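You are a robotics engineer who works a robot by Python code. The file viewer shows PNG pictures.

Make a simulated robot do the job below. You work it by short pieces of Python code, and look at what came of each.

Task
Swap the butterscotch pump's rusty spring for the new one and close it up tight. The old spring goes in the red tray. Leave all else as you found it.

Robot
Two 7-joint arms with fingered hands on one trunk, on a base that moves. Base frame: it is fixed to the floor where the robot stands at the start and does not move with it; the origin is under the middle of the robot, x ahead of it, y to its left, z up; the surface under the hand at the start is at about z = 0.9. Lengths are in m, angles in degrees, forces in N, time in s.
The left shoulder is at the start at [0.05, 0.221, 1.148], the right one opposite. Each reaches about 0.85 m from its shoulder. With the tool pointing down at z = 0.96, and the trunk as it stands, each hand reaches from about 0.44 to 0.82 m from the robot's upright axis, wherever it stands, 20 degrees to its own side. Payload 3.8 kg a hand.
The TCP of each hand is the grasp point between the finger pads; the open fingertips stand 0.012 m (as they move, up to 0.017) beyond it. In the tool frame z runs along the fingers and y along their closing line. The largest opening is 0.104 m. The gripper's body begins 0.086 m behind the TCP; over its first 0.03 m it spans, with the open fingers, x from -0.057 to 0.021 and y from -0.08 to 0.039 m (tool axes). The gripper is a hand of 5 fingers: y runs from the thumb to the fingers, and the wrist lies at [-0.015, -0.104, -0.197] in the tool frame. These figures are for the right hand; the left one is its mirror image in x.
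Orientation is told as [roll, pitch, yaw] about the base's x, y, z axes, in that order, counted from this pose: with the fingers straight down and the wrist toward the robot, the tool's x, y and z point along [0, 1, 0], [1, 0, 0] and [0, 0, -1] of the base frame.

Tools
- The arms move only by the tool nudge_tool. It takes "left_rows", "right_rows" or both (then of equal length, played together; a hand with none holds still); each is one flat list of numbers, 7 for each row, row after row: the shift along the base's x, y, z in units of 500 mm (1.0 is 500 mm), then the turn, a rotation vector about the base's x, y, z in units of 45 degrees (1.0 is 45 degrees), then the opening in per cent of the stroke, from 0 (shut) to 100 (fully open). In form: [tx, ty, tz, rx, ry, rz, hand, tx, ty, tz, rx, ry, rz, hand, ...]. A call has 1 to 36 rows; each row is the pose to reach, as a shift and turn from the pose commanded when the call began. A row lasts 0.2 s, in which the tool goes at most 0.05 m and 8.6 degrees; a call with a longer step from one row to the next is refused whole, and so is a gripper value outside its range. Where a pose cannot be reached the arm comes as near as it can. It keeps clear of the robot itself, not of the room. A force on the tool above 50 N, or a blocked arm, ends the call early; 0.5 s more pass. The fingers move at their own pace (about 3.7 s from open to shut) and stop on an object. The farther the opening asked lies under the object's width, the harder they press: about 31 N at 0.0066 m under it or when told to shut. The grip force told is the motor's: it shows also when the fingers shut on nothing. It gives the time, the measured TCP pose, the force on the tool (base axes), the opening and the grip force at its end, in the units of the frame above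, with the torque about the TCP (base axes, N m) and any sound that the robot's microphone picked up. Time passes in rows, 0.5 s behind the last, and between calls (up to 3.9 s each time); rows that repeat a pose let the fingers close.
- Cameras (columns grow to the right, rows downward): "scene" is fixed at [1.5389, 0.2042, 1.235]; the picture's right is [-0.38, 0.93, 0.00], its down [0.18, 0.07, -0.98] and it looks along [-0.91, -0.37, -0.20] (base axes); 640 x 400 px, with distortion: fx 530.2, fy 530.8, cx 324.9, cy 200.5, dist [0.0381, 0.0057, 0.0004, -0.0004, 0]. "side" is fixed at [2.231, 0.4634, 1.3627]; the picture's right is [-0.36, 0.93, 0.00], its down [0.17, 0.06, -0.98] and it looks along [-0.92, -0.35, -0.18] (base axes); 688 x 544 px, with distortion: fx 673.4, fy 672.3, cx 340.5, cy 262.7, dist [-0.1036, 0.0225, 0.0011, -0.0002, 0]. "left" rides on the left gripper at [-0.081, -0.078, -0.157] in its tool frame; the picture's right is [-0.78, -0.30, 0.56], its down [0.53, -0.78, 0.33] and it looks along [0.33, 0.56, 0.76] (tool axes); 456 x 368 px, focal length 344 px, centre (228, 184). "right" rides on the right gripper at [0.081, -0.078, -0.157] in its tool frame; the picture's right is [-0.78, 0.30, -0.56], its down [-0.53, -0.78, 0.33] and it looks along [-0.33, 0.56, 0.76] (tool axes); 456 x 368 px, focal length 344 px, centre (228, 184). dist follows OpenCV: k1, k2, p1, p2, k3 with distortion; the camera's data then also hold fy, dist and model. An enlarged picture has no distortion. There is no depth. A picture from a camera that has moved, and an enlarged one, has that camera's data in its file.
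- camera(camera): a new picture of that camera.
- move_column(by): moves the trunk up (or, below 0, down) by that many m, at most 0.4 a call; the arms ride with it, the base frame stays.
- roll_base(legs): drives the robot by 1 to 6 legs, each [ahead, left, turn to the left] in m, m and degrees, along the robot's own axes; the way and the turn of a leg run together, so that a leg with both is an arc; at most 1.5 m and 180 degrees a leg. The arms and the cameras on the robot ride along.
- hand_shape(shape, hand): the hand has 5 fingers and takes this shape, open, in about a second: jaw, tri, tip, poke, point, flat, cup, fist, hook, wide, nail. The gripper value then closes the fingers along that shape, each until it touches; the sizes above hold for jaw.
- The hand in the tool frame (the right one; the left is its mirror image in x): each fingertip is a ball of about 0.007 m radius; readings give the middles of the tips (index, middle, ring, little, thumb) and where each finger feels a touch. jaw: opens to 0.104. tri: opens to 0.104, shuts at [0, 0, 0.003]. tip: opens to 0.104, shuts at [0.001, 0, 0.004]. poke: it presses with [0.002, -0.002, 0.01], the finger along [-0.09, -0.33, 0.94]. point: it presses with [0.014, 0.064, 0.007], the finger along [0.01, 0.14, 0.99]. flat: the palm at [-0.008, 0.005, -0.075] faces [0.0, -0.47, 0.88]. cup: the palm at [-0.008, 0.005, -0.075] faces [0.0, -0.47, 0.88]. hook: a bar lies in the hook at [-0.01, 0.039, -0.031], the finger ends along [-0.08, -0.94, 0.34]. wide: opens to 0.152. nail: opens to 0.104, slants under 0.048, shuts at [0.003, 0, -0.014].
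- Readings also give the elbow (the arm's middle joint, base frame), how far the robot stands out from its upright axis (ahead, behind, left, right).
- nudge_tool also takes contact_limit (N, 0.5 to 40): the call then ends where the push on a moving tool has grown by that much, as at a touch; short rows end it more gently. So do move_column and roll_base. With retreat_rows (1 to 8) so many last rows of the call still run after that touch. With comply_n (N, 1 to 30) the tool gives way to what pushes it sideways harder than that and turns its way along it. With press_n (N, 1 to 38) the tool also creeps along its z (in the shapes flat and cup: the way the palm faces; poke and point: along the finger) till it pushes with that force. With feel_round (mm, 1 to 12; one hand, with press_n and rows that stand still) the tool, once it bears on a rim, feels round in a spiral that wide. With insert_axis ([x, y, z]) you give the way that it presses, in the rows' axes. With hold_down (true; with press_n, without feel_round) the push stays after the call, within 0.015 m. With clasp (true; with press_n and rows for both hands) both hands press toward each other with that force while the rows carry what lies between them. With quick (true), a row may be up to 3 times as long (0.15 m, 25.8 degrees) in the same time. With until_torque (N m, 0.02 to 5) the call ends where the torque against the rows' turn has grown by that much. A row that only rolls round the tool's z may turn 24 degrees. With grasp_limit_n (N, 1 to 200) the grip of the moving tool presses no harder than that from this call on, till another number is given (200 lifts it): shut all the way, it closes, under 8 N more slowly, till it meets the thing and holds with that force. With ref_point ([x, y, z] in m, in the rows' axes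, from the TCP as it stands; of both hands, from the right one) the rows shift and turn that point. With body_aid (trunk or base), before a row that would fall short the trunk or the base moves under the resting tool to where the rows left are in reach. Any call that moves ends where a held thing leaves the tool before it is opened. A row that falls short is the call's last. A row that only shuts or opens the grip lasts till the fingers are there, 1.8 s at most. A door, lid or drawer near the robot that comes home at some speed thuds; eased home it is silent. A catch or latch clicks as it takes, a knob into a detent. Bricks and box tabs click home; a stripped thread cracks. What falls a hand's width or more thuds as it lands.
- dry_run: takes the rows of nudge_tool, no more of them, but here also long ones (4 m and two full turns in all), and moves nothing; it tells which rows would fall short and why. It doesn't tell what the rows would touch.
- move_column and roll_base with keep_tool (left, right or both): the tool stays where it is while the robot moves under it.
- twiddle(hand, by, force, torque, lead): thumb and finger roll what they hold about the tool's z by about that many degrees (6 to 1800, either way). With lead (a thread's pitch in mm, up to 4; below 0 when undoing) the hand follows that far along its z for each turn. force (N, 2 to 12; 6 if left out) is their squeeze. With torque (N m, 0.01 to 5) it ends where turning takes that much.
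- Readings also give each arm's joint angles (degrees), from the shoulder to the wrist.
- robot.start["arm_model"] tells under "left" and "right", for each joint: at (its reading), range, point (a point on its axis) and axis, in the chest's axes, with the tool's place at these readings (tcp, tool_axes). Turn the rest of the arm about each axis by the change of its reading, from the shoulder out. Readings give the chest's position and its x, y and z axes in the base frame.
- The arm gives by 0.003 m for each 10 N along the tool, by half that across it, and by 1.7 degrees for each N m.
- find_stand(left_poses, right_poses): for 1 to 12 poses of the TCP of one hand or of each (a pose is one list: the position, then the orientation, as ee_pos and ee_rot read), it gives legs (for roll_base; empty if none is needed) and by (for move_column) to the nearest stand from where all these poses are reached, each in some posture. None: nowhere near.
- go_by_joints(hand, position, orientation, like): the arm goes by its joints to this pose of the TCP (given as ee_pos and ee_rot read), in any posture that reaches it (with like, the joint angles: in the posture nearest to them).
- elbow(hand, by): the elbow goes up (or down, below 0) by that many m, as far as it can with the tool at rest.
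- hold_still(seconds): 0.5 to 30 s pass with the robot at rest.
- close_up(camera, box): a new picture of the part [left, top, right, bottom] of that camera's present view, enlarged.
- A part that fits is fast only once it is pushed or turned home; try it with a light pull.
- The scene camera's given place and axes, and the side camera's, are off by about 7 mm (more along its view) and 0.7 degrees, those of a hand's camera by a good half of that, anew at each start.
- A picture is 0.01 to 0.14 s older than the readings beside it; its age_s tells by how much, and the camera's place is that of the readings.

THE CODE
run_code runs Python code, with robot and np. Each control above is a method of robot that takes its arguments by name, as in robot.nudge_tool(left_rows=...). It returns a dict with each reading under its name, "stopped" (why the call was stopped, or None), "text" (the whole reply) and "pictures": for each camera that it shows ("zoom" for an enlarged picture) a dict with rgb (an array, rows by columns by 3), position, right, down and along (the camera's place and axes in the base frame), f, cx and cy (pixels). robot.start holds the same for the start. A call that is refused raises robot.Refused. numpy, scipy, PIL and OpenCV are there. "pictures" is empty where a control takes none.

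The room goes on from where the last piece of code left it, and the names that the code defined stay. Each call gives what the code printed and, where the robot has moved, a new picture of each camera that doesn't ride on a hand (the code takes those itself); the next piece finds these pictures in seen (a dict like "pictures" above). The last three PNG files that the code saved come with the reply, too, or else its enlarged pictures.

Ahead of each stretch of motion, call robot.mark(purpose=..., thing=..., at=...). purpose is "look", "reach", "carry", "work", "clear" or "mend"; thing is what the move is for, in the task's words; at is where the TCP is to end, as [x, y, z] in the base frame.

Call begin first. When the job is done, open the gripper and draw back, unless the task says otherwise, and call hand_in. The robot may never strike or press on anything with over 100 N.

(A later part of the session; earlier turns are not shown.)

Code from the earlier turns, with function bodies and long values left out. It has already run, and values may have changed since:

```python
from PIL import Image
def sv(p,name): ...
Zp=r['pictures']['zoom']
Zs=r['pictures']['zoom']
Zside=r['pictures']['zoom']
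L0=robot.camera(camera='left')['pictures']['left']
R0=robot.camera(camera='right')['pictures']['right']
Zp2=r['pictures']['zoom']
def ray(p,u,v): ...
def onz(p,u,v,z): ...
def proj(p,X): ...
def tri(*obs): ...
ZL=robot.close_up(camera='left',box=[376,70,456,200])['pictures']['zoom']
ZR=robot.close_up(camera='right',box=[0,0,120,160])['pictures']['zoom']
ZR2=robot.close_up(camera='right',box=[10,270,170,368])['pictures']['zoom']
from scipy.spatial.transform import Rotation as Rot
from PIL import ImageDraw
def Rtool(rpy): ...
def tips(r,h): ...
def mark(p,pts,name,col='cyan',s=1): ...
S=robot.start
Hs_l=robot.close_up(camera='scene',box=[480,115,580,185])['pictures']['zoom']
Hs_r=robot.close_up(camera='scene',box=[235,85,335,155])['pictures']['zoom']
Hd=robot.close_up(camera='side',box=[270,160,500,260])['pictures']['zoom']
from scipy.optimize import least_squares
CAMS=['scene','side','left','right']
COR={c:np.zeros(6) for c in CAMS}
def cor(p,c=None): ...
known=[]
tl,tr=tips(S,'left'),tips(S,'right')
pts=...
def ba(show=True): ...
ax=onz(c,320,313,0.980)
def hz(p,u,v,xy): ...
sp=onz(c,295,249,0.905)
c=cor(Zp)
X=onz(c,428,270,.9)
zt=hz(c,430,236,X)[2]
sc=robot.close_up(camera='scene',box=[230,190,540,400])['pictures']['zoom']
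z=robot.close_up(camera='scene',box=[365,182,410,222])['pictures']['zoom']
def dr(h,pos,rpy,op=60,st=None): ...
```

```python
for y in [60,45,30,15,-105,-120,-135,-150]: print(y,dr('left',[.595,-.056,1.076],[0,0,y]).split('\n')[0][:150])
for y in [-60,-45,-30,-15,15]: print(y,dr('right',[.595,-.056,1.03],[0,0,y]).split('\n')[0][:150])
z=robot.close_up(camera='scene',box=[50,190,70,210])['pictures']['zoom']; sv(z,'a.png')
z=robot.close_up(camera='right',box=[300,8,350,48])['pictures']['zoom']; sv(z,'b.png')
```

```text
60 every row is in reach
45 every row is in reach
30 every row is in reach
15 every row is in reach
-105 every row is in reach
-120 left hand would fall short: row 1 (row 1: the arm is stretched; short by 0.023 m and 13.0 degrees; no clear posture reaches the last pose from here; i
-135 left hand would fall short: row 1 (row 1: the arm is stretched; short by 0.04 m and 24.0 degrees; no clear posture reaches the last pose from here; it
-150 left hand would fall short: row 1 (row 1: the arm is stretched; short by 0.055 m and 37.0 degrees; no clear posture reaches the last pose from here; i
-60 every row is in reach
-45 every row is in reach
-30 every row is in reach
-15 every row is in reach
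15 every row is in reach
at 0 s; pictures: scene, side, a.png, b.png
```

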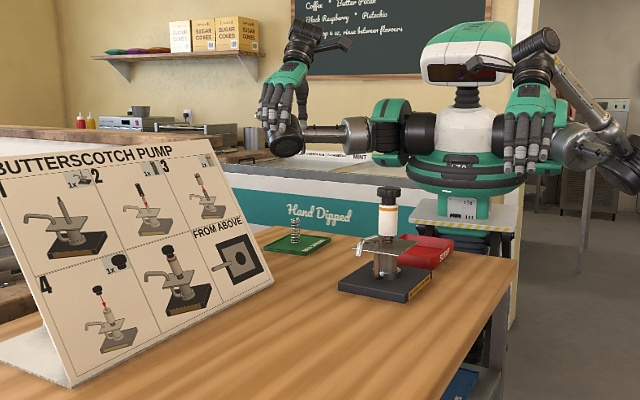

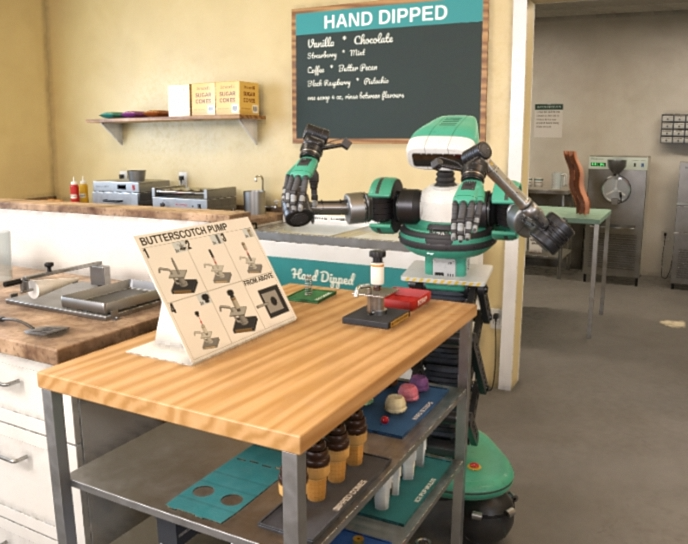

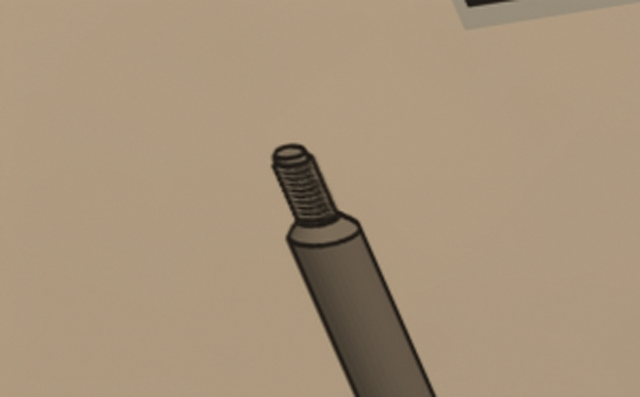

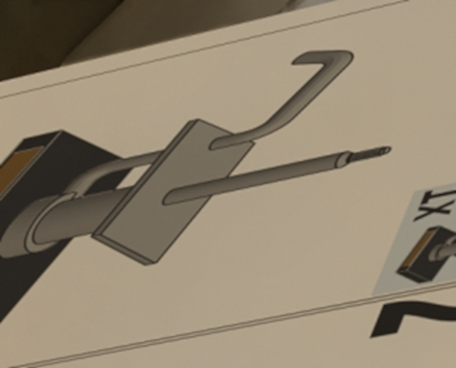

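```python
from scipy.interpolate import PchipInterpolator
ST=dict(S)
CMD={h:dict(pos=np.array(S[h+'_ee_pos'],float),rpy=np.array(S[h+'_ee_rot'],float),op=100.) for h in('left','right')}
def upd(r,show=None):
    ST.update({k:v for k,v in r.items() if k!='pictures'})
    if show:
        other='right' if show=='left' else 'left' if show=='right' else '#'
        print('\n'.join(l for l in r['text'].split('\n') if not l.startswith((other+'_','chest','stands','trunk tr','robot x'))))
    return r
def sync(h):
    CMD[h]['pos']=np.array(ST[h+'_ee_pos'],float); CMD[h]['rpy']=np.array(ST[h+'_ee_rot'],float)
def path(h,wps,rpy=None,op=None,step=.035,n=None,rad=.03):
    c=CMD[h]; P=[c['pos']]+[np.array(w,float) for w in wps]
    Q=[P[0]]
    for i in range(1,len(P)-1):
        a,b=P[i-1]-P[i],P[i+1]-P[i]; la,lb=np.linalg.norm(a),np.linalg.norm(b)
        A,B=P[i]+a/la*min(rad,la/2),P[i]+b/lb*min(rad,lb/2)
        Q+=[(1-t)**2*A+2*t*(1-t)*P[i]+t*t*B for t in np.linspace(0,1,12)]
    Q=np.array(Q+[P[-1]]); s=np.r_[0,np.cumsum(np.linalg.norm(np.diff(Q,axis=0),axis=1)+1e-9)]
    rpy=c['rpy'] if rpy is None else np.array(rpy,float); op=c['op'] if op is None else op
    rv=(Rot.from_euler('xyz',rpy,degrees=True)*Rot.from_euler('xyz',c['rpy'],degrees=True).inv()).as_rotvec(degrees=True)
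    if n is None: n=int(max(1,np.ceil(1.35*s[-1]/step),np.ceil(1.35*np.linalg.norm(rv)/7.5)))
    t=np.arange(1,n+1)/n; f=.4*t+.6*(3*t*t-2*t**3)
    rows=[]
    for k in f:
        p=np.array([np.interp(k*s[-1],s,Q[:,j]) for j in range(3)])
        rows+=[*((p-c['pos'])/.5),*(rv*k/45),op]
    return [float(x) for x in rows],dict(pos=P[-1],rpy=rpy,op=op)
def go(h,wps,rpy=None,op=None,step=.035,n=None,rad=.03,hold=0,dry=False,**kw):
    rows,new=path(h,wps,rpy,op,step,n,rad); rows+=rows[-7:]*hold
    if dry: print(robot.dry_run(**{h+'_rows':rows})['text']); return
    r=upd(robot.nudge_tool(**{h+'_rows':rows},**kw),h); CMD[h]=new
    if r['stopped'] or 'press_n' in kw or 'comply_n' in kw: sync(h)
    return r
def cam(c,name=None,box=None,s=1):
    p=robot.camera(camera=c)['pictures'][c] if box is None else robot.close_up(camera=c,box=[int(b) for b in box])['pictures']['zoom']
    p['cam']=c
    if name: mark(p,[],name,s=s)
    return p
def zoomat(c,X,half,name=None,s=1):
    p=cam(c); u,v=proj(cor(p),X); H,W=p['rgb'].shape[:2]; hw=half*W/H
    return cam(c,name,[max(0,u-hw),max(0,v-half),min(W,u+hw),min(H,v+half)],s)
robot.mark(purpose='reach',thing="butterscotch pump's knob",at=[.595,-.0565,1.08])
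upd(robot.hand_shape(shape='tip',hand='left'),'left')
r=go('left',[[.595,-.0565,1.118]],rpy=[0,0,-30],op=70)
L1=cam('left','a.png',s=2)
Z1=cam('scene','b.png',[335,130,445,230])
```

```text
time: 0.9
left_ee_pos: [0.5681, 0.1524, 1.1349]
left_ee_rot: [0.0, 0.0, 0.1]
left_contact_force: [0.4, 0.4, 0.4]
left_wrist_torque: [0.01, -0.03, -0.01]
left_grip_width: 0.1031
left_finger_force: 0.0
left_shape: tip
left_fingertips: [[-0.0011, 0.0578, 0.0027], [0.0086, -0.0022, -0.0426], [0.0253, -0.0078, -0.0497], [0.037, -0.0087, -0.0552], [-0.0002, -0.0593, 0.0019]]
left_joint angles: [85.6, 32.0, -41.6, 97.1, 50.1, -107.2, 40.8]
left_elbow: [0.305, 0.3574, 1.1155]
time: 3.2
left_ee_pos: [0.5957, -0.0563, 1.1165]
left_ee_rot: [0.3, 0.1, -29.8]
left_contact_force: [-0.8, 0.2, 0.5]
left_wrist_torque: [0.02, 0.0, 0.0]
left_grip_width: 0.0711
left_finger_force: 0.1
left_shape: tip
left_fingertips: [[0.0, 0.043, 0.0044], [0.0089, -0.0037, -0.0473], [0.0251, -0.0068, -0.0547], [0.036, -0.0074, -0.0622], [0.0002, -0.0445, 0.0027]]
left_joint angles: [93.5, 6.8, -52.6, 72.5, 55.2, -89.9, 23.8]
left_elbow: [0.3427, 0.2331, 1.1415]
left joints allow a turn about the tool's z of: [60.0, -80.0]
at 3 s; pictures: scene, side, a.png, b.png
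```

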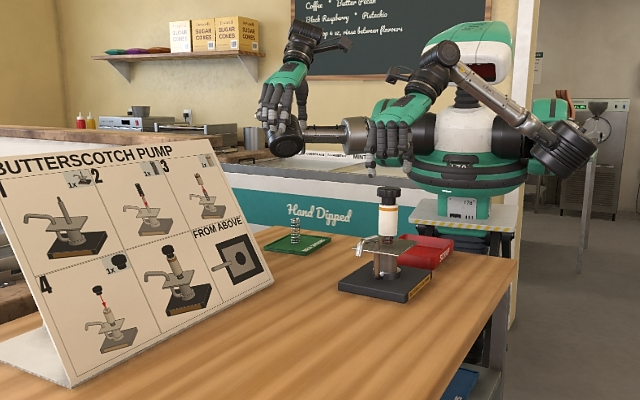

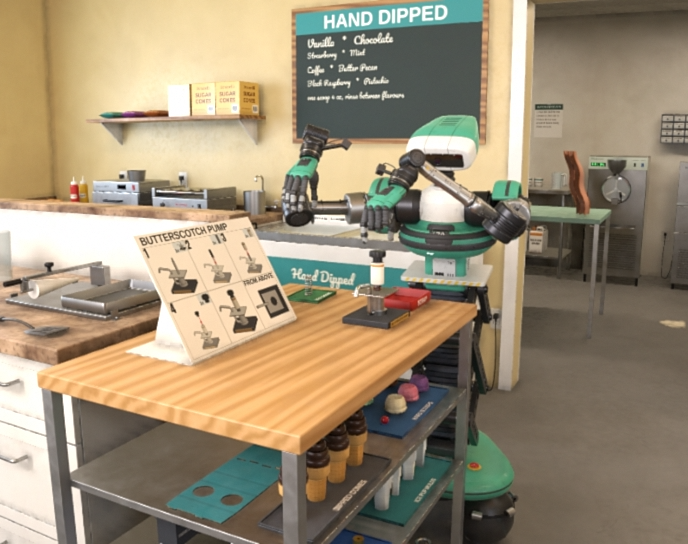

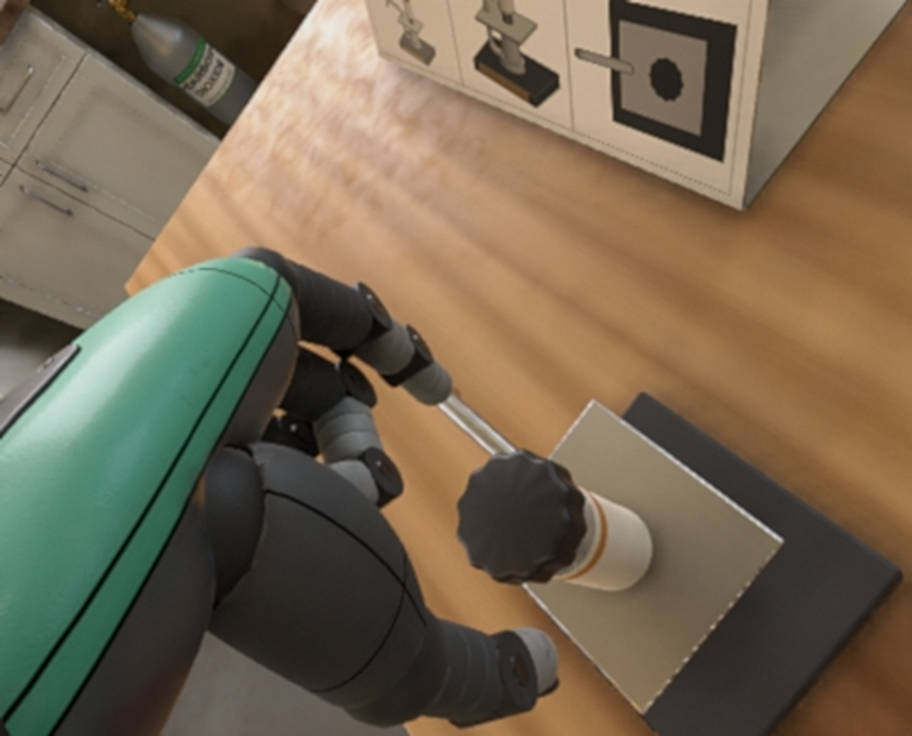

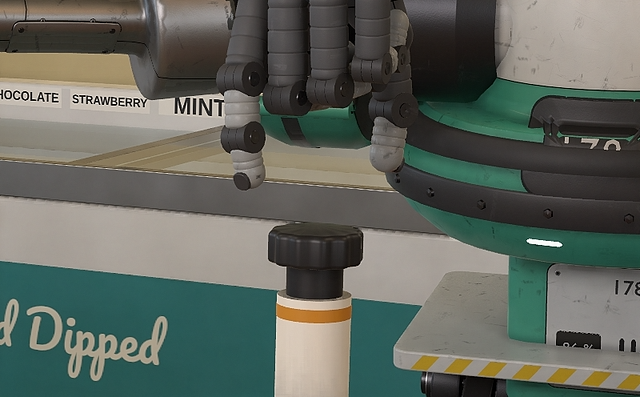

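```python
def circ(c,r,n=48): return [np.array([c[0]+r*np.cos(a),c[1]+r*np.sin(a),c[2]]) for a in np.linspace(0,2*np.pi,n,endpoint=False)]
def dots(p,pts_,name,s=2,col='cyan',cross=()):
    im=Image.fromarray(p['rgb']); im=im.resize((im.width*s,im.height*s),Image.LANCZOS); d=ImageDraw.Draw(im); q=cor(p)
    for X in pts_:
        u,v=proj(q,X)*s; d.ellipse([u-1,v-1,u+1,v+1],fill=col)
    for X in cross:
        u,v=proj(q,X)*s; d.line([u-5,v,u+5,v],fill='magenta'); d.line([u,v-5,u,v+5],fill='magenta')
    im.save(name)
pts['pfl'].append((L1,593/2,401/2,.7)); pts['bl'].append((L1,643/2,393/2,1)); pts['pbr'].append((L1,643/2,715/2,.7))
pts['pbl']=[(L1,783/2,541/2,.7),(Zp2,275,283,30)]
pts['sign']=[(L1,743/2,210/2,1),(R0,253/2,332/2,1),(sc,221/2,348/2,1.5)]
tl=tips(ST,'left'); known+= [(Z1,tl[0],(250,175),3),(Z1,tl[4],(386,158),3)]
P=ba()
L1z=cam('left',None,[205,185,405,365])
ax=onz(cor(Zp2),320,313,P['pfl'][2]); print(ax)
dots(L1z,circ([*ax[:2],1.083],.0215)+circ([*ax[:2],.9974],.017)+circ([*ax[:2],1.053],.017),'a.png',cross=[tl[0],tl[4],P['pfl'],P['pbr'],P['pff']])
```

```text
cost 13.566034936438836 136
scene [ 0.7288  0.0378 -0.5377] [-0.0007 -0.0076  0.0188]
side [-0.0518 -0.0233 -0.2019] [-0.0002  0.0006  0.0015]
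left [0.0227 0.004  0.0331] [ 0.0005 -0.0006 -0.0019]
right [-0.0815  0.0672  0.1094] [ 0.0005 -0.0002 -0.0014]
bf [0.6782 0.0004 0.918 ] [0.0017 0.0008 0.0009] [[-0.0, -0.0], [-0.0, -0.0], [0.0, 0.0]]
pff [ 0.6624 -0.0179  0.9797] [0.0017 0.0007 0.0007] [[0.0, 0.0], [0.0, -0.0], [-0.0, -0.0]]
pfl [ 0.654  -0.1056  0.9796] [0.0015 0.0007 0.0007] [[2.0, -0.0], [2.0, -0.0], [1.0, 0.0], [0.0, -0.0]]
bl [ 0.6655 -0.1264  0.9173] [0.0016 0.0009 0.0009] [[1.0, -0.0], [1.0, 1.0], [1.0, 0.0], [-0.0, -0.0]]
spout [ 0.722 -0.07   0.988] [0.0019 0.0009 0.0008] [[-1.0, -0.0], [-1.0, -1.0], [-0.0, 1.0]]
g1 [ 0.4938 -0.2663  0.9103] [0.0019 0.0011 0.001 ] [[-1.0, 0.0], [-1.0, -0.0], [-1.0, -1.0]]
g2 [ 0.4909 -0.3748  0.9106] [0.0021 0.0015 0.0012] [[1.0, 0.0], [1.0, 0.0]]
g4 [ 0.3133 -0.2792  0.8995] [0.0454 0.0176 0.012 ] [[-0.0, -0.0], [0.0, 0.0]]
knobtop [ 0.5981 -0.0561  1.0844] [0.0264 0.0076 0.0045] [[-0.0, 0.0], [-0.0, -1.0]]
pbr [ 0.5607 -0.0063  0.9801] [0.0014 0.0007 0.0007] [[-0.0, 0.0], [0.0, -1.0], [-0.0, 0.0]]
sprtop [ 0.4445 -0.317   0.9706] [0.0326 0.0151 0.0078] [[-1.0, -1.0], [1.0, 2.0]]
sprbot [ 0.4146 -0.3314  0.9064] [0.0278 0.0128 0.0079] [[0.0, 0.0], [-0.0, -0.0]]
pbl [ 0.5517 -0.0943  0.978 ] [0.0029 0.0009 0.0116] [[-0.0, 0.0], [-19.0, -2.0]]
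sign [ 0.6784 -0.2496  0.9051] [0.0018 0.0011 0.0016] [[-0.0, 0.0], [-0.0, 0.0], [-1.0, -0.0]]
[ 0.593  -0.0567  0.9796]
at 3 s; pictures: a.png
```

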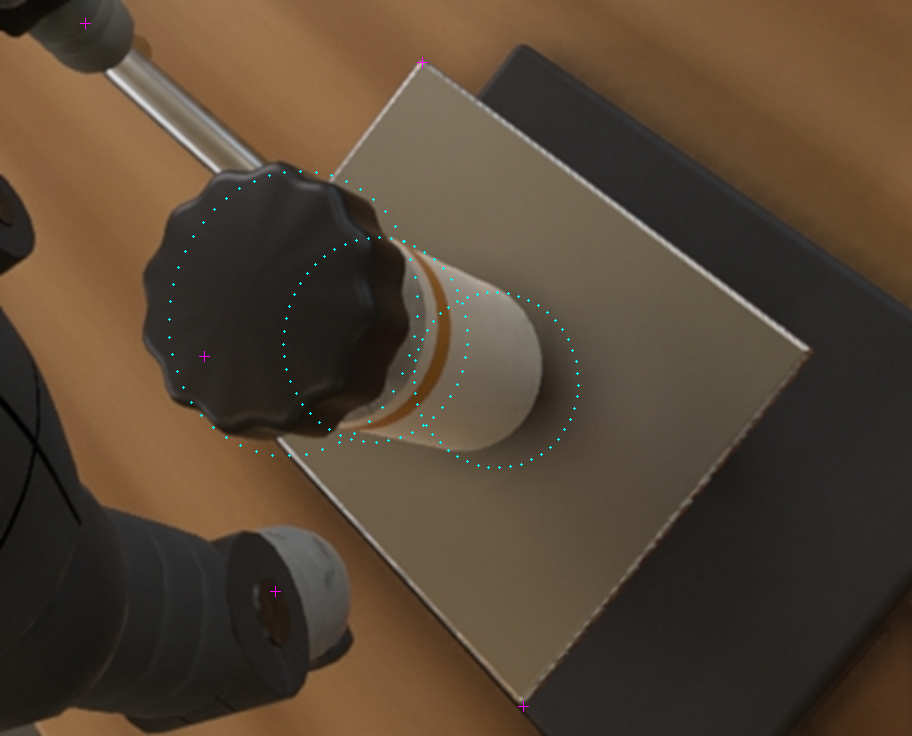

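```python
print(tri((cor(Zp2),327.5,40),(cor(L1z),260/2,293/2),(cor(Zside),419,113)))
def fitc(p,uvs,z,r=None):
    X=np.array([onz(cor(p),u,v,z)[:2] for u,v in uvs])
    s=least_squares(lambda c:np.linalg.norm(X-c[:2],axis=1)-(c[2] if r is None else r),[*X.mean(0),.01]); return s.x,np.abs(s.fun).max()
print(fitc(L1z,np.array([(500,292),(528,320),(542,365),(532,410),(505,440),(470,451)])/2,.999))
print(fitc(L1z,np.array([(279,162),(220,171),(172,211),(145,272),(145,338),(175,397),(225,430)])/2,1.082))
ax=tri((cor(Zp2),327.5,40),(cor(L1z),260/2,293/2))[0]
c=cor(Zp2)
for n,(u1,u2,v) in dict(knobtop=(268,387,41),knobbot=(268,386,77),neck=(290,361,100),sltop=(279,372,121),slbot=(275,367,268),spring=(290,351,300),rod=(302,339,290)).items():
    a,b=hz(c,u1,v,ax),hz(c,u2,v,ax); print(n,(a+b)/2,np.linalg.norm(a-b))
dots(L1z,circ([*ax[:2],1.083],.0215)+circ([*ax[:2],.999],.017)+circ([*ax[:2],1.054],.017),'a.png',cross=[tl[0],tl[4],P['pfl'],P['pbr'],P['pff']])
```

```text
(array([ 0.5979, -0.0561,  1.0839]), [array([-0.5, -0.3]), array([-0.2,  0.5]), array([ 0., -0.])])
(array([ 0.5993, -0.0552,  0.0166]), np.float64(8.995046427619918e-05))
(array([ 0.6003, -0.0554,  0.0211]), np.float64(0.00019241641548828348))
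knobtop [ 0.5983 -0.0558  1.0836] 0.04312041552571743
knobbot [ 0.5983 -0.0556  1.0702] 0.042867949479738245
neck [ 0.598  -0.0559  1.0616] 0.025846686480676995
sltop [ 0.5981 -0.0557  1.0538] 0.033901137612664556
slbot [ 0.5981 -0.0556  0.9982] 0.03390193054893323
spring [ 0.5978 -0.0554  0.9859] 0.02253499706539452
rod [ 0.5978 -0.0555  0.9897] 0.013660135157489586
at 3 s; pictures: a.png
```

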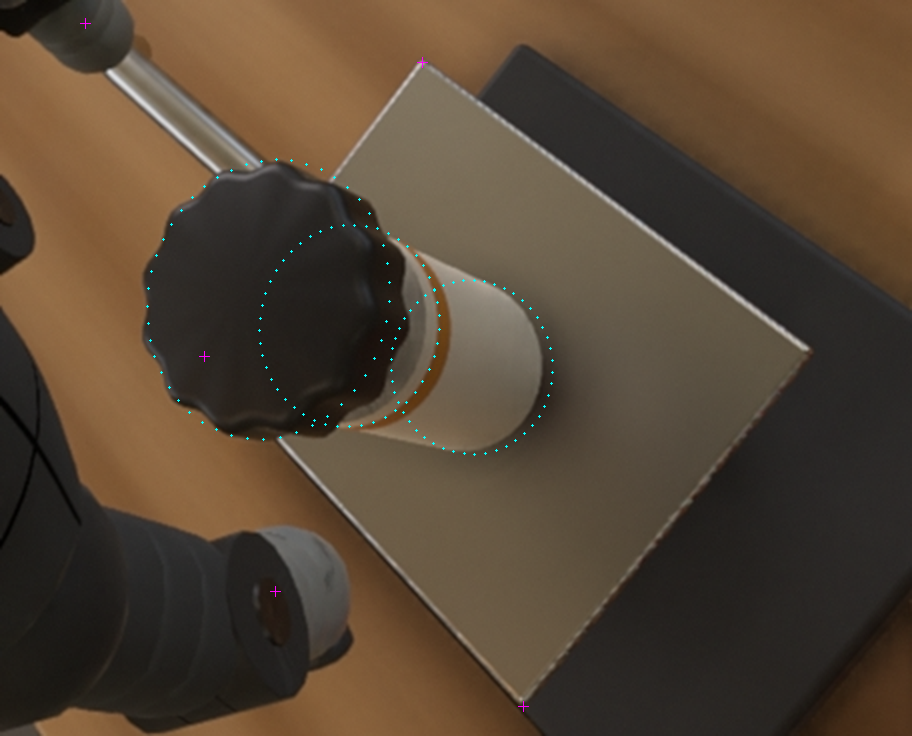

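```python
AX=np.array([.599,-.0555])
r=go('left',[[.599,-.0559,1.081]],op=54,step=.015)
Z2=cam('scene','a.png',[355,165,425,235])
print(tips(ST,'left')[[0,4]])
L2=cam('left','b.png',[150,170,350,350])
```

```text
time: 4.5
left_ee_pos: [0.5993, -0.0548, 1.0808]
left_ee_rot: [0.0, -0.2, -29.9]
left_contact_force: [0.0, -0.3, 0.2]
left_wrist_torque: [0.01, 0.0, 0.01]
left_grip_width: 0.054
left_finger_force: 0.2
left_shape: tip
left_fingertips: [[0.0002, 0.0353, 0.0037], [0.0089, -0.0037, -0.0473], [0.0251, -0.0068, -0.0547], [0.0371, -0.0084, -0.0626], [0.0001, -0.035, 0.0038]]
left_joint angles: [89.1, 8.4, -53.8, 75.2, 53.3, -87.0, 24.3]
left_elbow: [0.3416, 0.2433, 1.12]
left joints allow a turn about the tool's z of: [60.0, -90.0]
[[ 0.63   -0.0722  1.0772]
 [ 0.569  -0.0373  1.0769]]
at 4 s; pictures: scene, side, a.png, b.png
```

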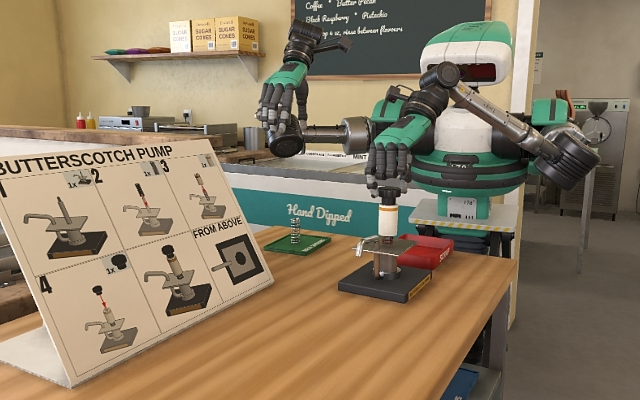

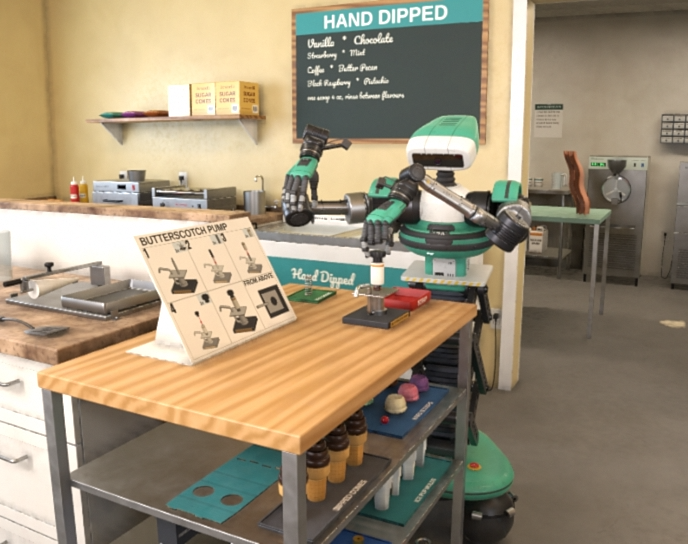

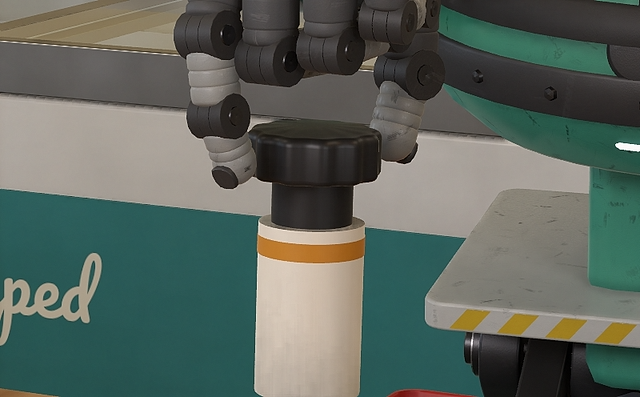

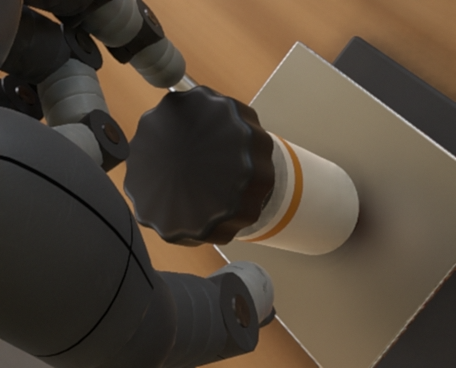

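```python
robot.mark(purpose='work',thing="butterscotch pump's knob",at=[.599,-.0555,1.082])
r=upd(robot.twiddle(hand='left',by=-105,force=10,lead=-2),'left')
Z3=cam('scene','a.png',[355,165,425,235])
L3=cam('left','b.png',[150,170,350,350])
```

```text
time: 20.0
left_ee_pos: [0.6011, -0.0569, 1.0808]
left_ee_rot: [-0.2, 0.1, 14.1]
left_contact_force: [0.4, -0.2, -0.7]
left_mean force: [0.39, -0.15, 0.16]
left_wrist_torque: [0.0, 0.01, -0.04]
left_grip_width: 0.0487
left_finger_force: 0.0
left_shape: tip
left_fingertips: [[0.0004, 0.0321, 0.0034], [0.0089, -0.0037, -0.0473], [0.0247, -0.0064, -0.0583], [0.0374, -0.0073, -0.0622], [-0.0002, -0.0318, 0.0031]]
left_joint angles: [93.8, -0.7, -59.7, 68.9, 36.4, -104.2, 65.5]
left_elbow: [0.3409, 0.1921, 1.1385]
fingers rolled: -105.0
strokes: 2
at 20 s; pictures: scene, side, a.png, b.png
```

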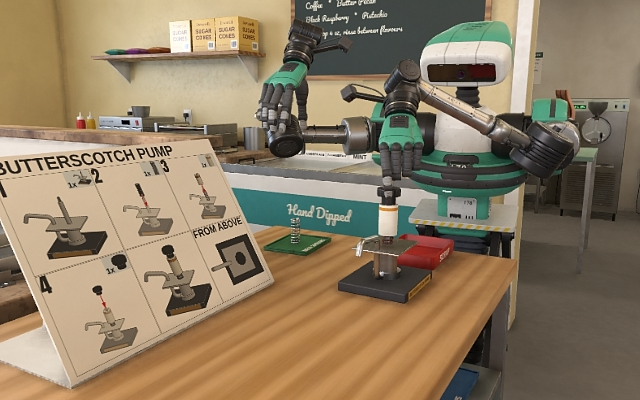

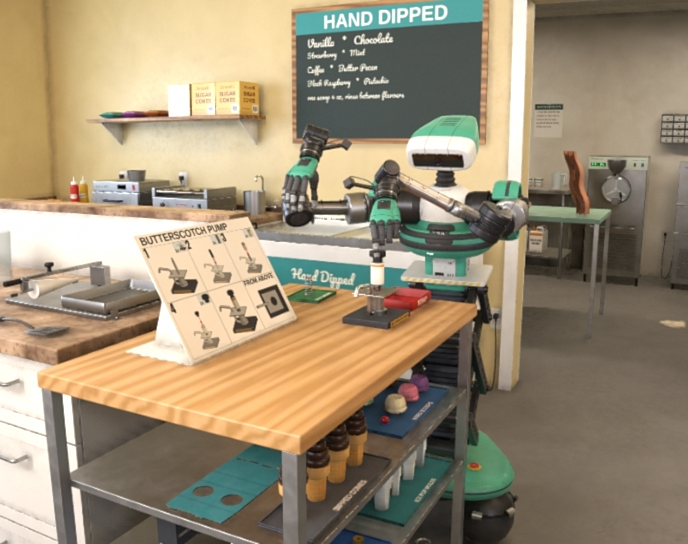

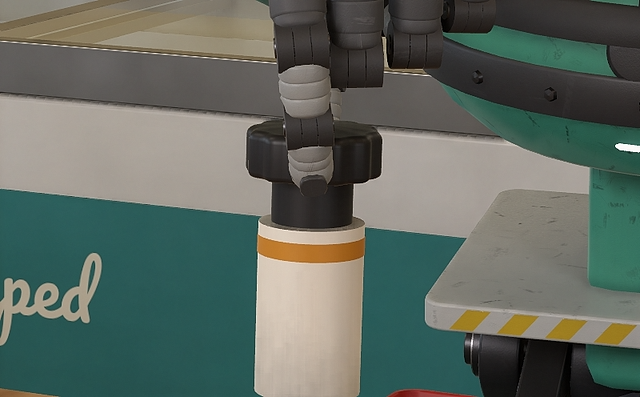

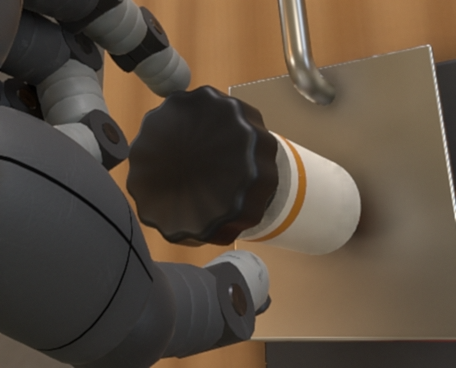

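```python
import cv2
def edge(p,u0,u1,v0,v1,ch=None):
    g=p['rgb'].astype(float); g=g.mean(2) if ch is None else g[...,ch]
    pr=g[v0:v1,u0:u1].mean(1); d=np.abs(np.diff(pr)); i=d.argmax(); w=d[max(0,i-2):i+3]; 
    return v0+.5+(np.arange(max(0,i-2),max(0,i-2)+len(w))*w).sum()/w.sum()
for p in (Z2,Z3): print(edge(p,300,320,255,270,2),edge(p,300,320,240,254,2),edge(p,358,366,172,192,1),edge(p,440,460,300,340))
print(0.98/Z2['f']*1000,'mm/px')
print(r.keys())
```

```text
262.65041381792014 244.11447869760997 182.67691723614274 329.63234030363793
262.3396946564886 243.86017100106875 182.66051136363637 330.26108232584915
0.3257004220811592 mm/px
dict_keys(['stopped', 'text', 'time', 'left_ee_pos', 'left_ee_rot', 'left_contact_force', 'left_mean force', 'left_wrist_torque', 'left_grip_width', 'left_finger_force', 'left_shape', 'left_fingertips', 'left_joint angles', 'left_elbow', 'right_ee_pos', 'right_ee_rot', 'right_contact_force', 'right_mean force', 'right_wrist_torque', 'right_grip_width', 'right_finger_force', 'right_shape', 'right_fingertips', 'right_joint angles', 'right_elbow', 'trunk travel left (down, up)', 'robot x, y, heading', 'stands out', 'chest position', 'chest axes', 'fingers rolled', 'strokes', 'pictures'])
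at 20 s; pictures: none, as the robot has not moved
```

```python
r=upd(robot.twiddle(hand='left',by=-360,force=8,lead=-2),'left')
Z4=cam('scene','a.png',[355,165,425,235])
L4=cam('left','b.png',[150,170,350,350])
```

```text
time: 75.0
left_ee_pos: [0.6014, -0.0548, 1.0812]
left_ee_rot: [-0.8, 0.4, 14.1]
left_contact_force: [0.4, -0.3, 0.8]
left_mean force: [0.19, 0.21, 0.04]
left_wrist_torque: [-0.04, 0.02, 0.01]
left_grip_width: 0.0473
left_finger_force: 0.0
left_shape: tip
left_fingertips: [[-0.0002, 0.0304, 0.0045], [0.0087, -0.0035, -0.0481], [0.0247, -0.0062, -0.0585], [0.0365, -0.0078, -0.0643], [-0.0002, -0.0318, 0.0031]]
left_joint angles: [90.8, -2.3, -54.9, 68.9, 31.3, -105.7, 62.9]
left_elbow: [0.3406, 0.1836, 1.1283]
fingers rolled: -360.0
strokes: 6
at 75 s; pictures: scene, side, a.png, b.png
```

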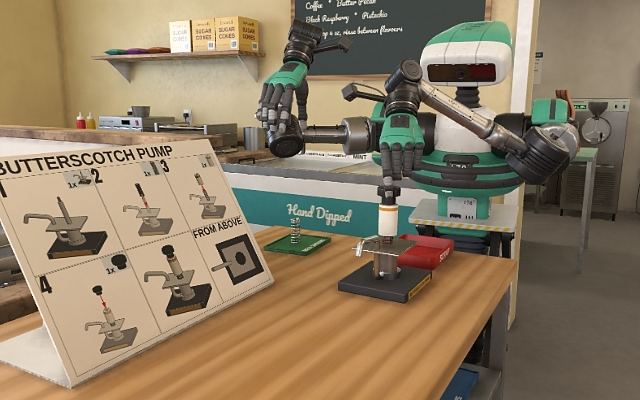

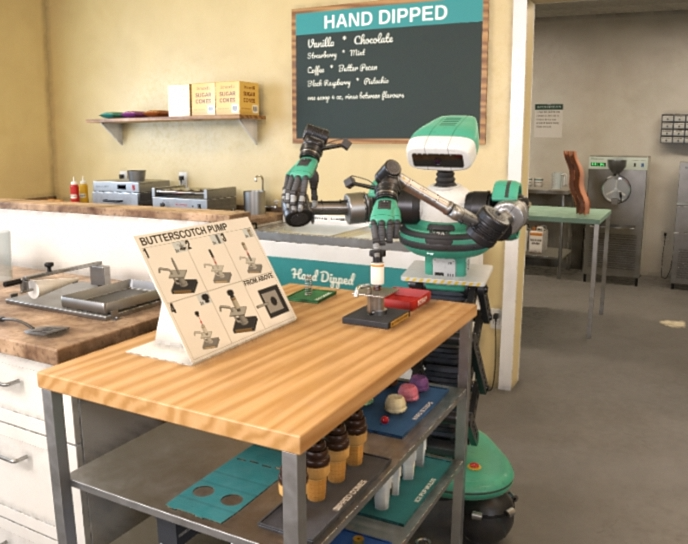

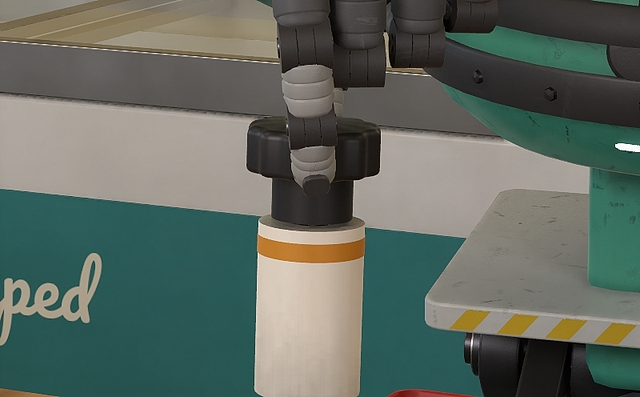

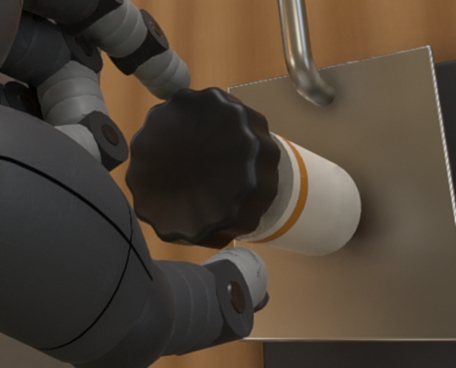

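```python
import time
def kz(p): return [round(edge(p,364,372,150,195,1),2), round(edge(p,255,262,150,195,1),2), round(edge(p,300,320,255,270,2),2)]
for p in (Z3,Z4): print(kz(p))
t0=time.time()
r=upd(robot.twiddle(hand='left',by=-720,force=8,lead=-1.4),'left')
print(time.time()-t0)
Z5=cam('scene','a.png',[355,165,425,235]); print(kz(Z5))
L5=cam('left','b.png',[150,170,350,350])
```

```text
[np.float64(180.93), np.float64(177.81), np.float64(262.34)]
[np.float64(176.33), np.float64(173.21), np.float64(262.34)]
time: 139.2
left_ee_pos: [0.6019, -0.0559, 1.0832]
left_ee_rot: [-1.0, 0.9, 34.6]
left_contact_force: [-0.6, 0.3, 0.1]
left_mean force: [0.07, -0.31, -0.09]
left_wrist_torque: [0.02, 0.01, 0.02]
left_grip_width: 0.0472
left_finger_force: 0.1
left_shape: tip
left_fingertips: [[0.0003, 0.0297, 0.004], [0.009, -0.0033, -0.0478], [0.0247, -0.0073, -0.0578], [0.0365, -0.0078, -0.0643], [-0.0002, -0.0318, 0.0031]]
left_joint angles: [94.3, -9.9, -54.8, 57.2, 25.4, -113.3, 77.2]
left_elbow: [0.3319, 0.145, 1.1447]
fingers rolled: -440.0
strokes: 7
32.42347502708435
[np.float64(172.47), np.float64(169.89), np.float64(262.39)]
at 139 s; pictures: scene, side, a.png, b.png
```

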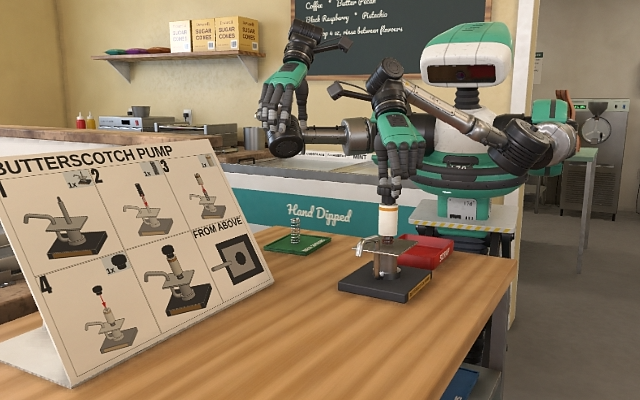

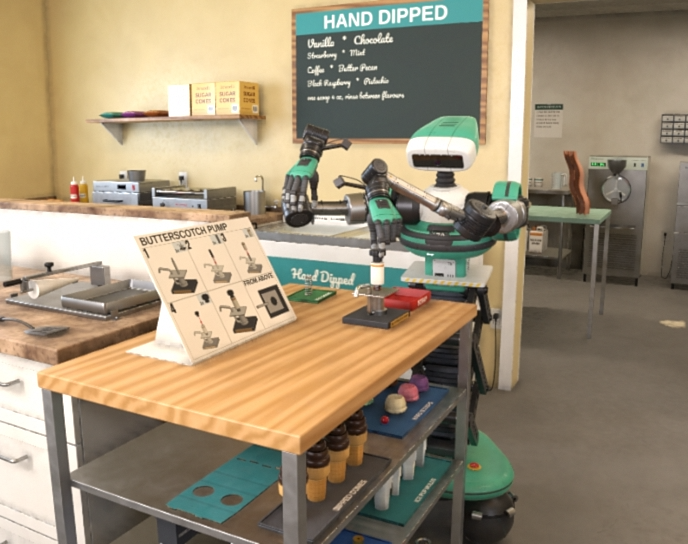

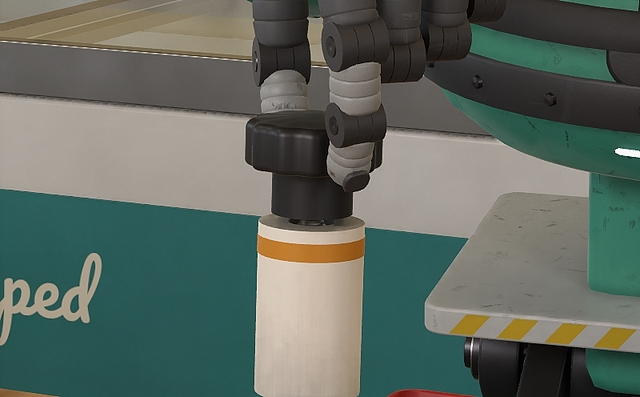

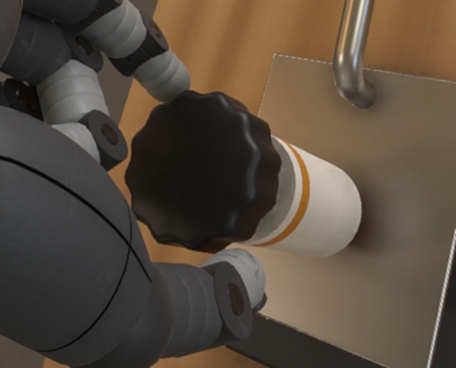

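```python
print(r['stopped']); print(r['text'])
z=cam('side','a.png',[355,235,400,275])
z=cam('scene','b.png',[372,188,404,212])
```

```text
None
time: 139.2
left_ee_pos: [0.6019, -0.0559, 1.0832]
left_ee_rot: [-1.0, 0.9, 34.6]
left_contact_force: [-0.6, 0.3, 0.1]
left_mean force: [0.07, -0.31, -0.09]
left_wrist_torque: [0.02, 0.01, 0.02]
left_grip_width: 0.0472
left_finger_force: 0.1
left_shape: tip
left_fingertips: [[0.0003, 0.0297, 0.004], [0.009, -0.0033, -0.0478], [0.0247, -0.0073, -0.0578], [0.0365, -0.0078, -0.0643], [-0.0002, -0.0318, 0.0031]]
left_joint angles: [94.3, -9.9, -54.8, 57.2, 25.4, -113.3, 77.2]
left_elbow: [0.3319, 0.145, 1.1447]
right_ee_pos: [0.5136, -0.2919, 1.1831]
right_ee_rot: [0.0, 0.0, 0.0]
right_contact_force: [0.1, 0.3, -0.2]
right_mean force: [-0.13, 0.2, 0.13]
right_wrist_torque: [0.04, 0.02, -0.03]
right_grip_width: 0.1037
right_finger_force: 0.0
right_shape: jaw
right_fingertips: [[0.0063, 0.0579, 0.0036], [-0.0106, 0.0585, 0.004], [-0.0279, 0.0585, -0.0009], [-0.0429, 0.0572, -0.0195], [-0.0001, -0.0596, 0.0022]]
right_joint angles: [90.2, 55.5, -37.3, 101.8, -111.4, 106.7, -148.2]
right_elbow: [0.2342, -0.4519, 1.146]
trunk travel left (down, up): [-0.225, 0.232]
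robot x, y, heading: [-0.0019, -0.0015, -0.1]
stands out: [0.651, 0.316, 0.3, 0.53]
chest position: [0.0118, 0.0002, 1.1512]
chest axes: [[0.9898, 0.0, -0.1427], [0.0, 1.0, 0.0001], [0.1427, -0.0001, 0.9898]]
fingers rolled: -440.0
strokes: 7
at 139 s; pictures: a.png, b.png
```

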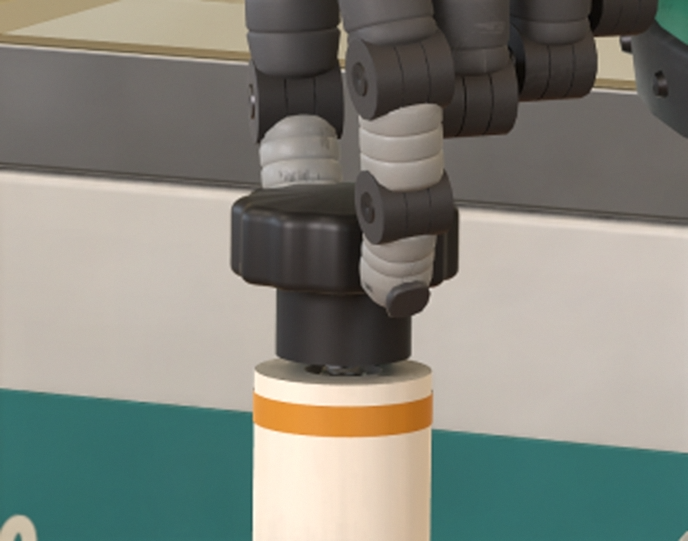

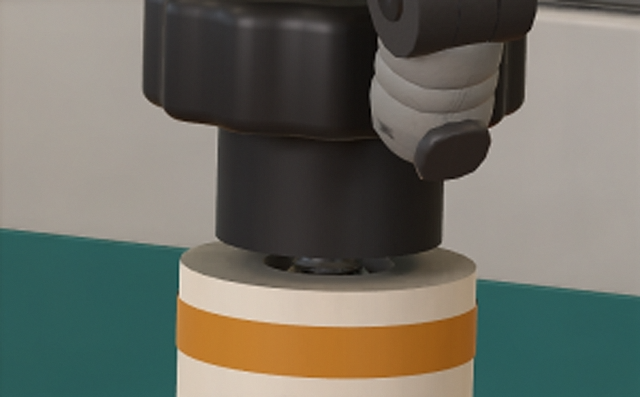

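```python
sync('left')
r=go('left',[[.6003,-.056,1.0842]],rpy=[0,0,-55])
r=upd(robot.twiddle(hand='left',by=-400,force=8,lead=-1.5),'left')
Z6=cam('scene','a.png',[355,165,425,235]); print(kz(Z6))
L6=cam('left','b.png',[150,170,350,350])
```

```text
time: 143.0
left_ee_pos: [0.5991, -0.0556, 1.0834]
left_ee_rot: [0.0, 0.1, -55.2]
left_contact_force: [-0.4, 1.0, -0.8]
left_wrist_torque: [0.01, 0.01, 0.01]
left_grip_width: 0.054
left_finger_force: 0.1
left_shape: tip
left_fingertips: [[-0.0004, 0.0349, 0.004], [0.0087, -0.0025, -0.0464], [0.0243, -0.007, -0.0563], [0.0364, -0.008, -0.062], [0.0012, -0.0343, 0.0025]]
left_joint angles: [92.4, 9.6, -54.8, 66.7, 72.3, -81.8, -4.6]
left_elbow: [0.343, 0.2473, 1.134]
left joints allow a turn about the tool's z of: [40.0, -110.0]
time: 166.3
left_ee_pos: [0.6015, -0.055, 1.0891]
left_ee_rot: [-0.4, 0.7, 35.3]
left_contact_force: [0.3, -0.5, 0.1]
left_wrist_torque: [0.02, 0.0, 0.03]
left_grip_width: 0.0373
left_finger_force: 7.9
left_shape: tip
left_fingertips: [[-0.0001, 0.025, 0.0049], [0.0082, -0.0021, -0.058], [0.0255, -0.0051, -0.0651], [0.0371, -0.0057, -0.0716], [-0.0006, -0.0266, 0.0032]]
left_touch: [[0.0, 0.02, 0.0038], -, -, -, [-0.0012, -0.0205, 0.0013]]
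left_joint angles: [100.8, -7.8, -64.7, 55.2, 38.4, -110.8, 82.0]
left_elbow: [0.3406, 0.1531, 1.1735]
fingers rolled: -210.0
strokes: 4
stopped: it has come off its thread and is still held
[np.float64(157.05), np.float64(154.0), np.float64(262.37)]
at 166 s; pictures: scene, side, a.png, b.png
```

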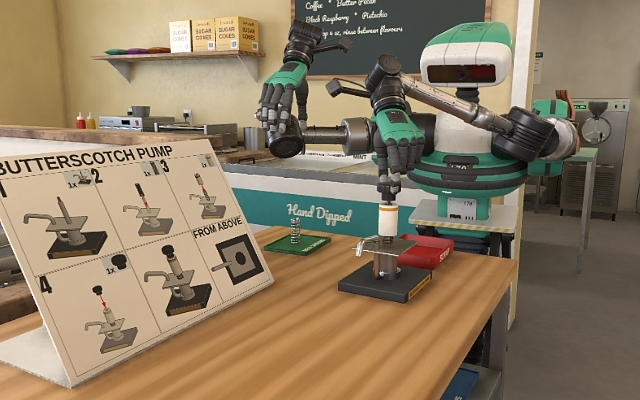

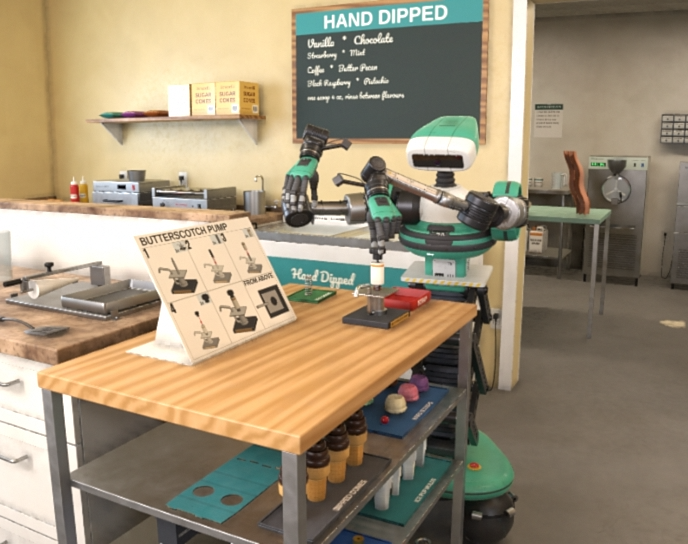

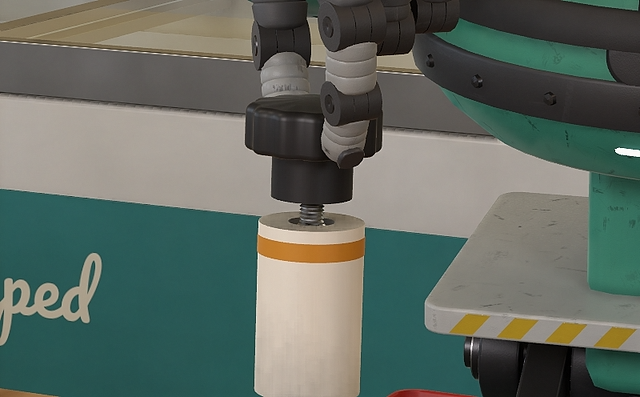

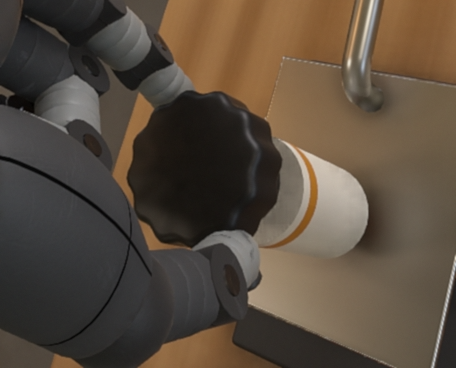

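```python
sync('left'); KREF=(np.array(ST['left_ee_pos']),np.array(ST['left_ee_rot']),np.array(ST['left_fingertips'])); KL=L6
def fake(h,pos,rpy):
    R=Rtool(rpy); m=1 if h=='right' else -1
    return dict(position=np.array(pos)+R@[.081*m,-.078,-.157],right=R@[-.776,.297*m,-.557*m],down=R@[-.535*m,-.777,.332],along=R@[-.334*m,.556,.761],f=344,cx=228,cy=184)
for y in (-30,-45,-60): print(y,[proj(fake('left',[.62,.125,1.125],[0,0,y]),[.6,-.056,z]).round() for z in (.98,1.07,1.13)])
robot.mark(purpose='carry',thing="butterscotch pump's knob",at=[.62,.125,1.125])
CMD['left']['op']=0
r=go('left',[KREF[0]+[0,0,.022]],step=.009,grasp_limit_n=8)
Z7=cam('scene','a.png',[355,165,425,235]); L7=cam('left','b.png',[150,170,350,350])
```

```text
-30 [array([457., 108.]), array([450.,  36.]), array([442., -43.])]
-45 [array([401.,  95.]), array([379.,  29.]), array([356., -40.])]
-60 [array([350.,  96.]), array([317.,  37.]), array([286., -22.])]
time: 167.4
left_ee_pos: [0.6005, -0.0558, 1.1108]
left_ee_rot: [-0.5, 0.7, 35.3]
left_contact_force: [-0.6, 0.3, 0.2]
left_wrist_torque: [-0.02, -0.01, 0.01]
left_grip_width: 0.0373
left_finger_force: 7.9
left_shape: tip
left_fingertips: [[-0.0001, 0.025, 0.0049], [0.0082, -0.0021, -0.058], [0.0249, -0.0044, -0.0656], [0.0371, -0.0057, -0.0716], [0.0005, -0.0265, 0.0025]]
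left_touch: [[0.0007, 0.0197, 0.0038], -, -, -, [0.0, -0.0213, 0.0019]]
left_joint angles: [106.5, -7.6, -69.8, 52.6, 46.4, -109.3, 82.8]
left_elbow: [0.3323, 0.1549, 1.1994]
left joints allow a turn about the tool's z of: [130.0, -20.0]
at 167 s; pictures: scene, side, a.png, b.png
```

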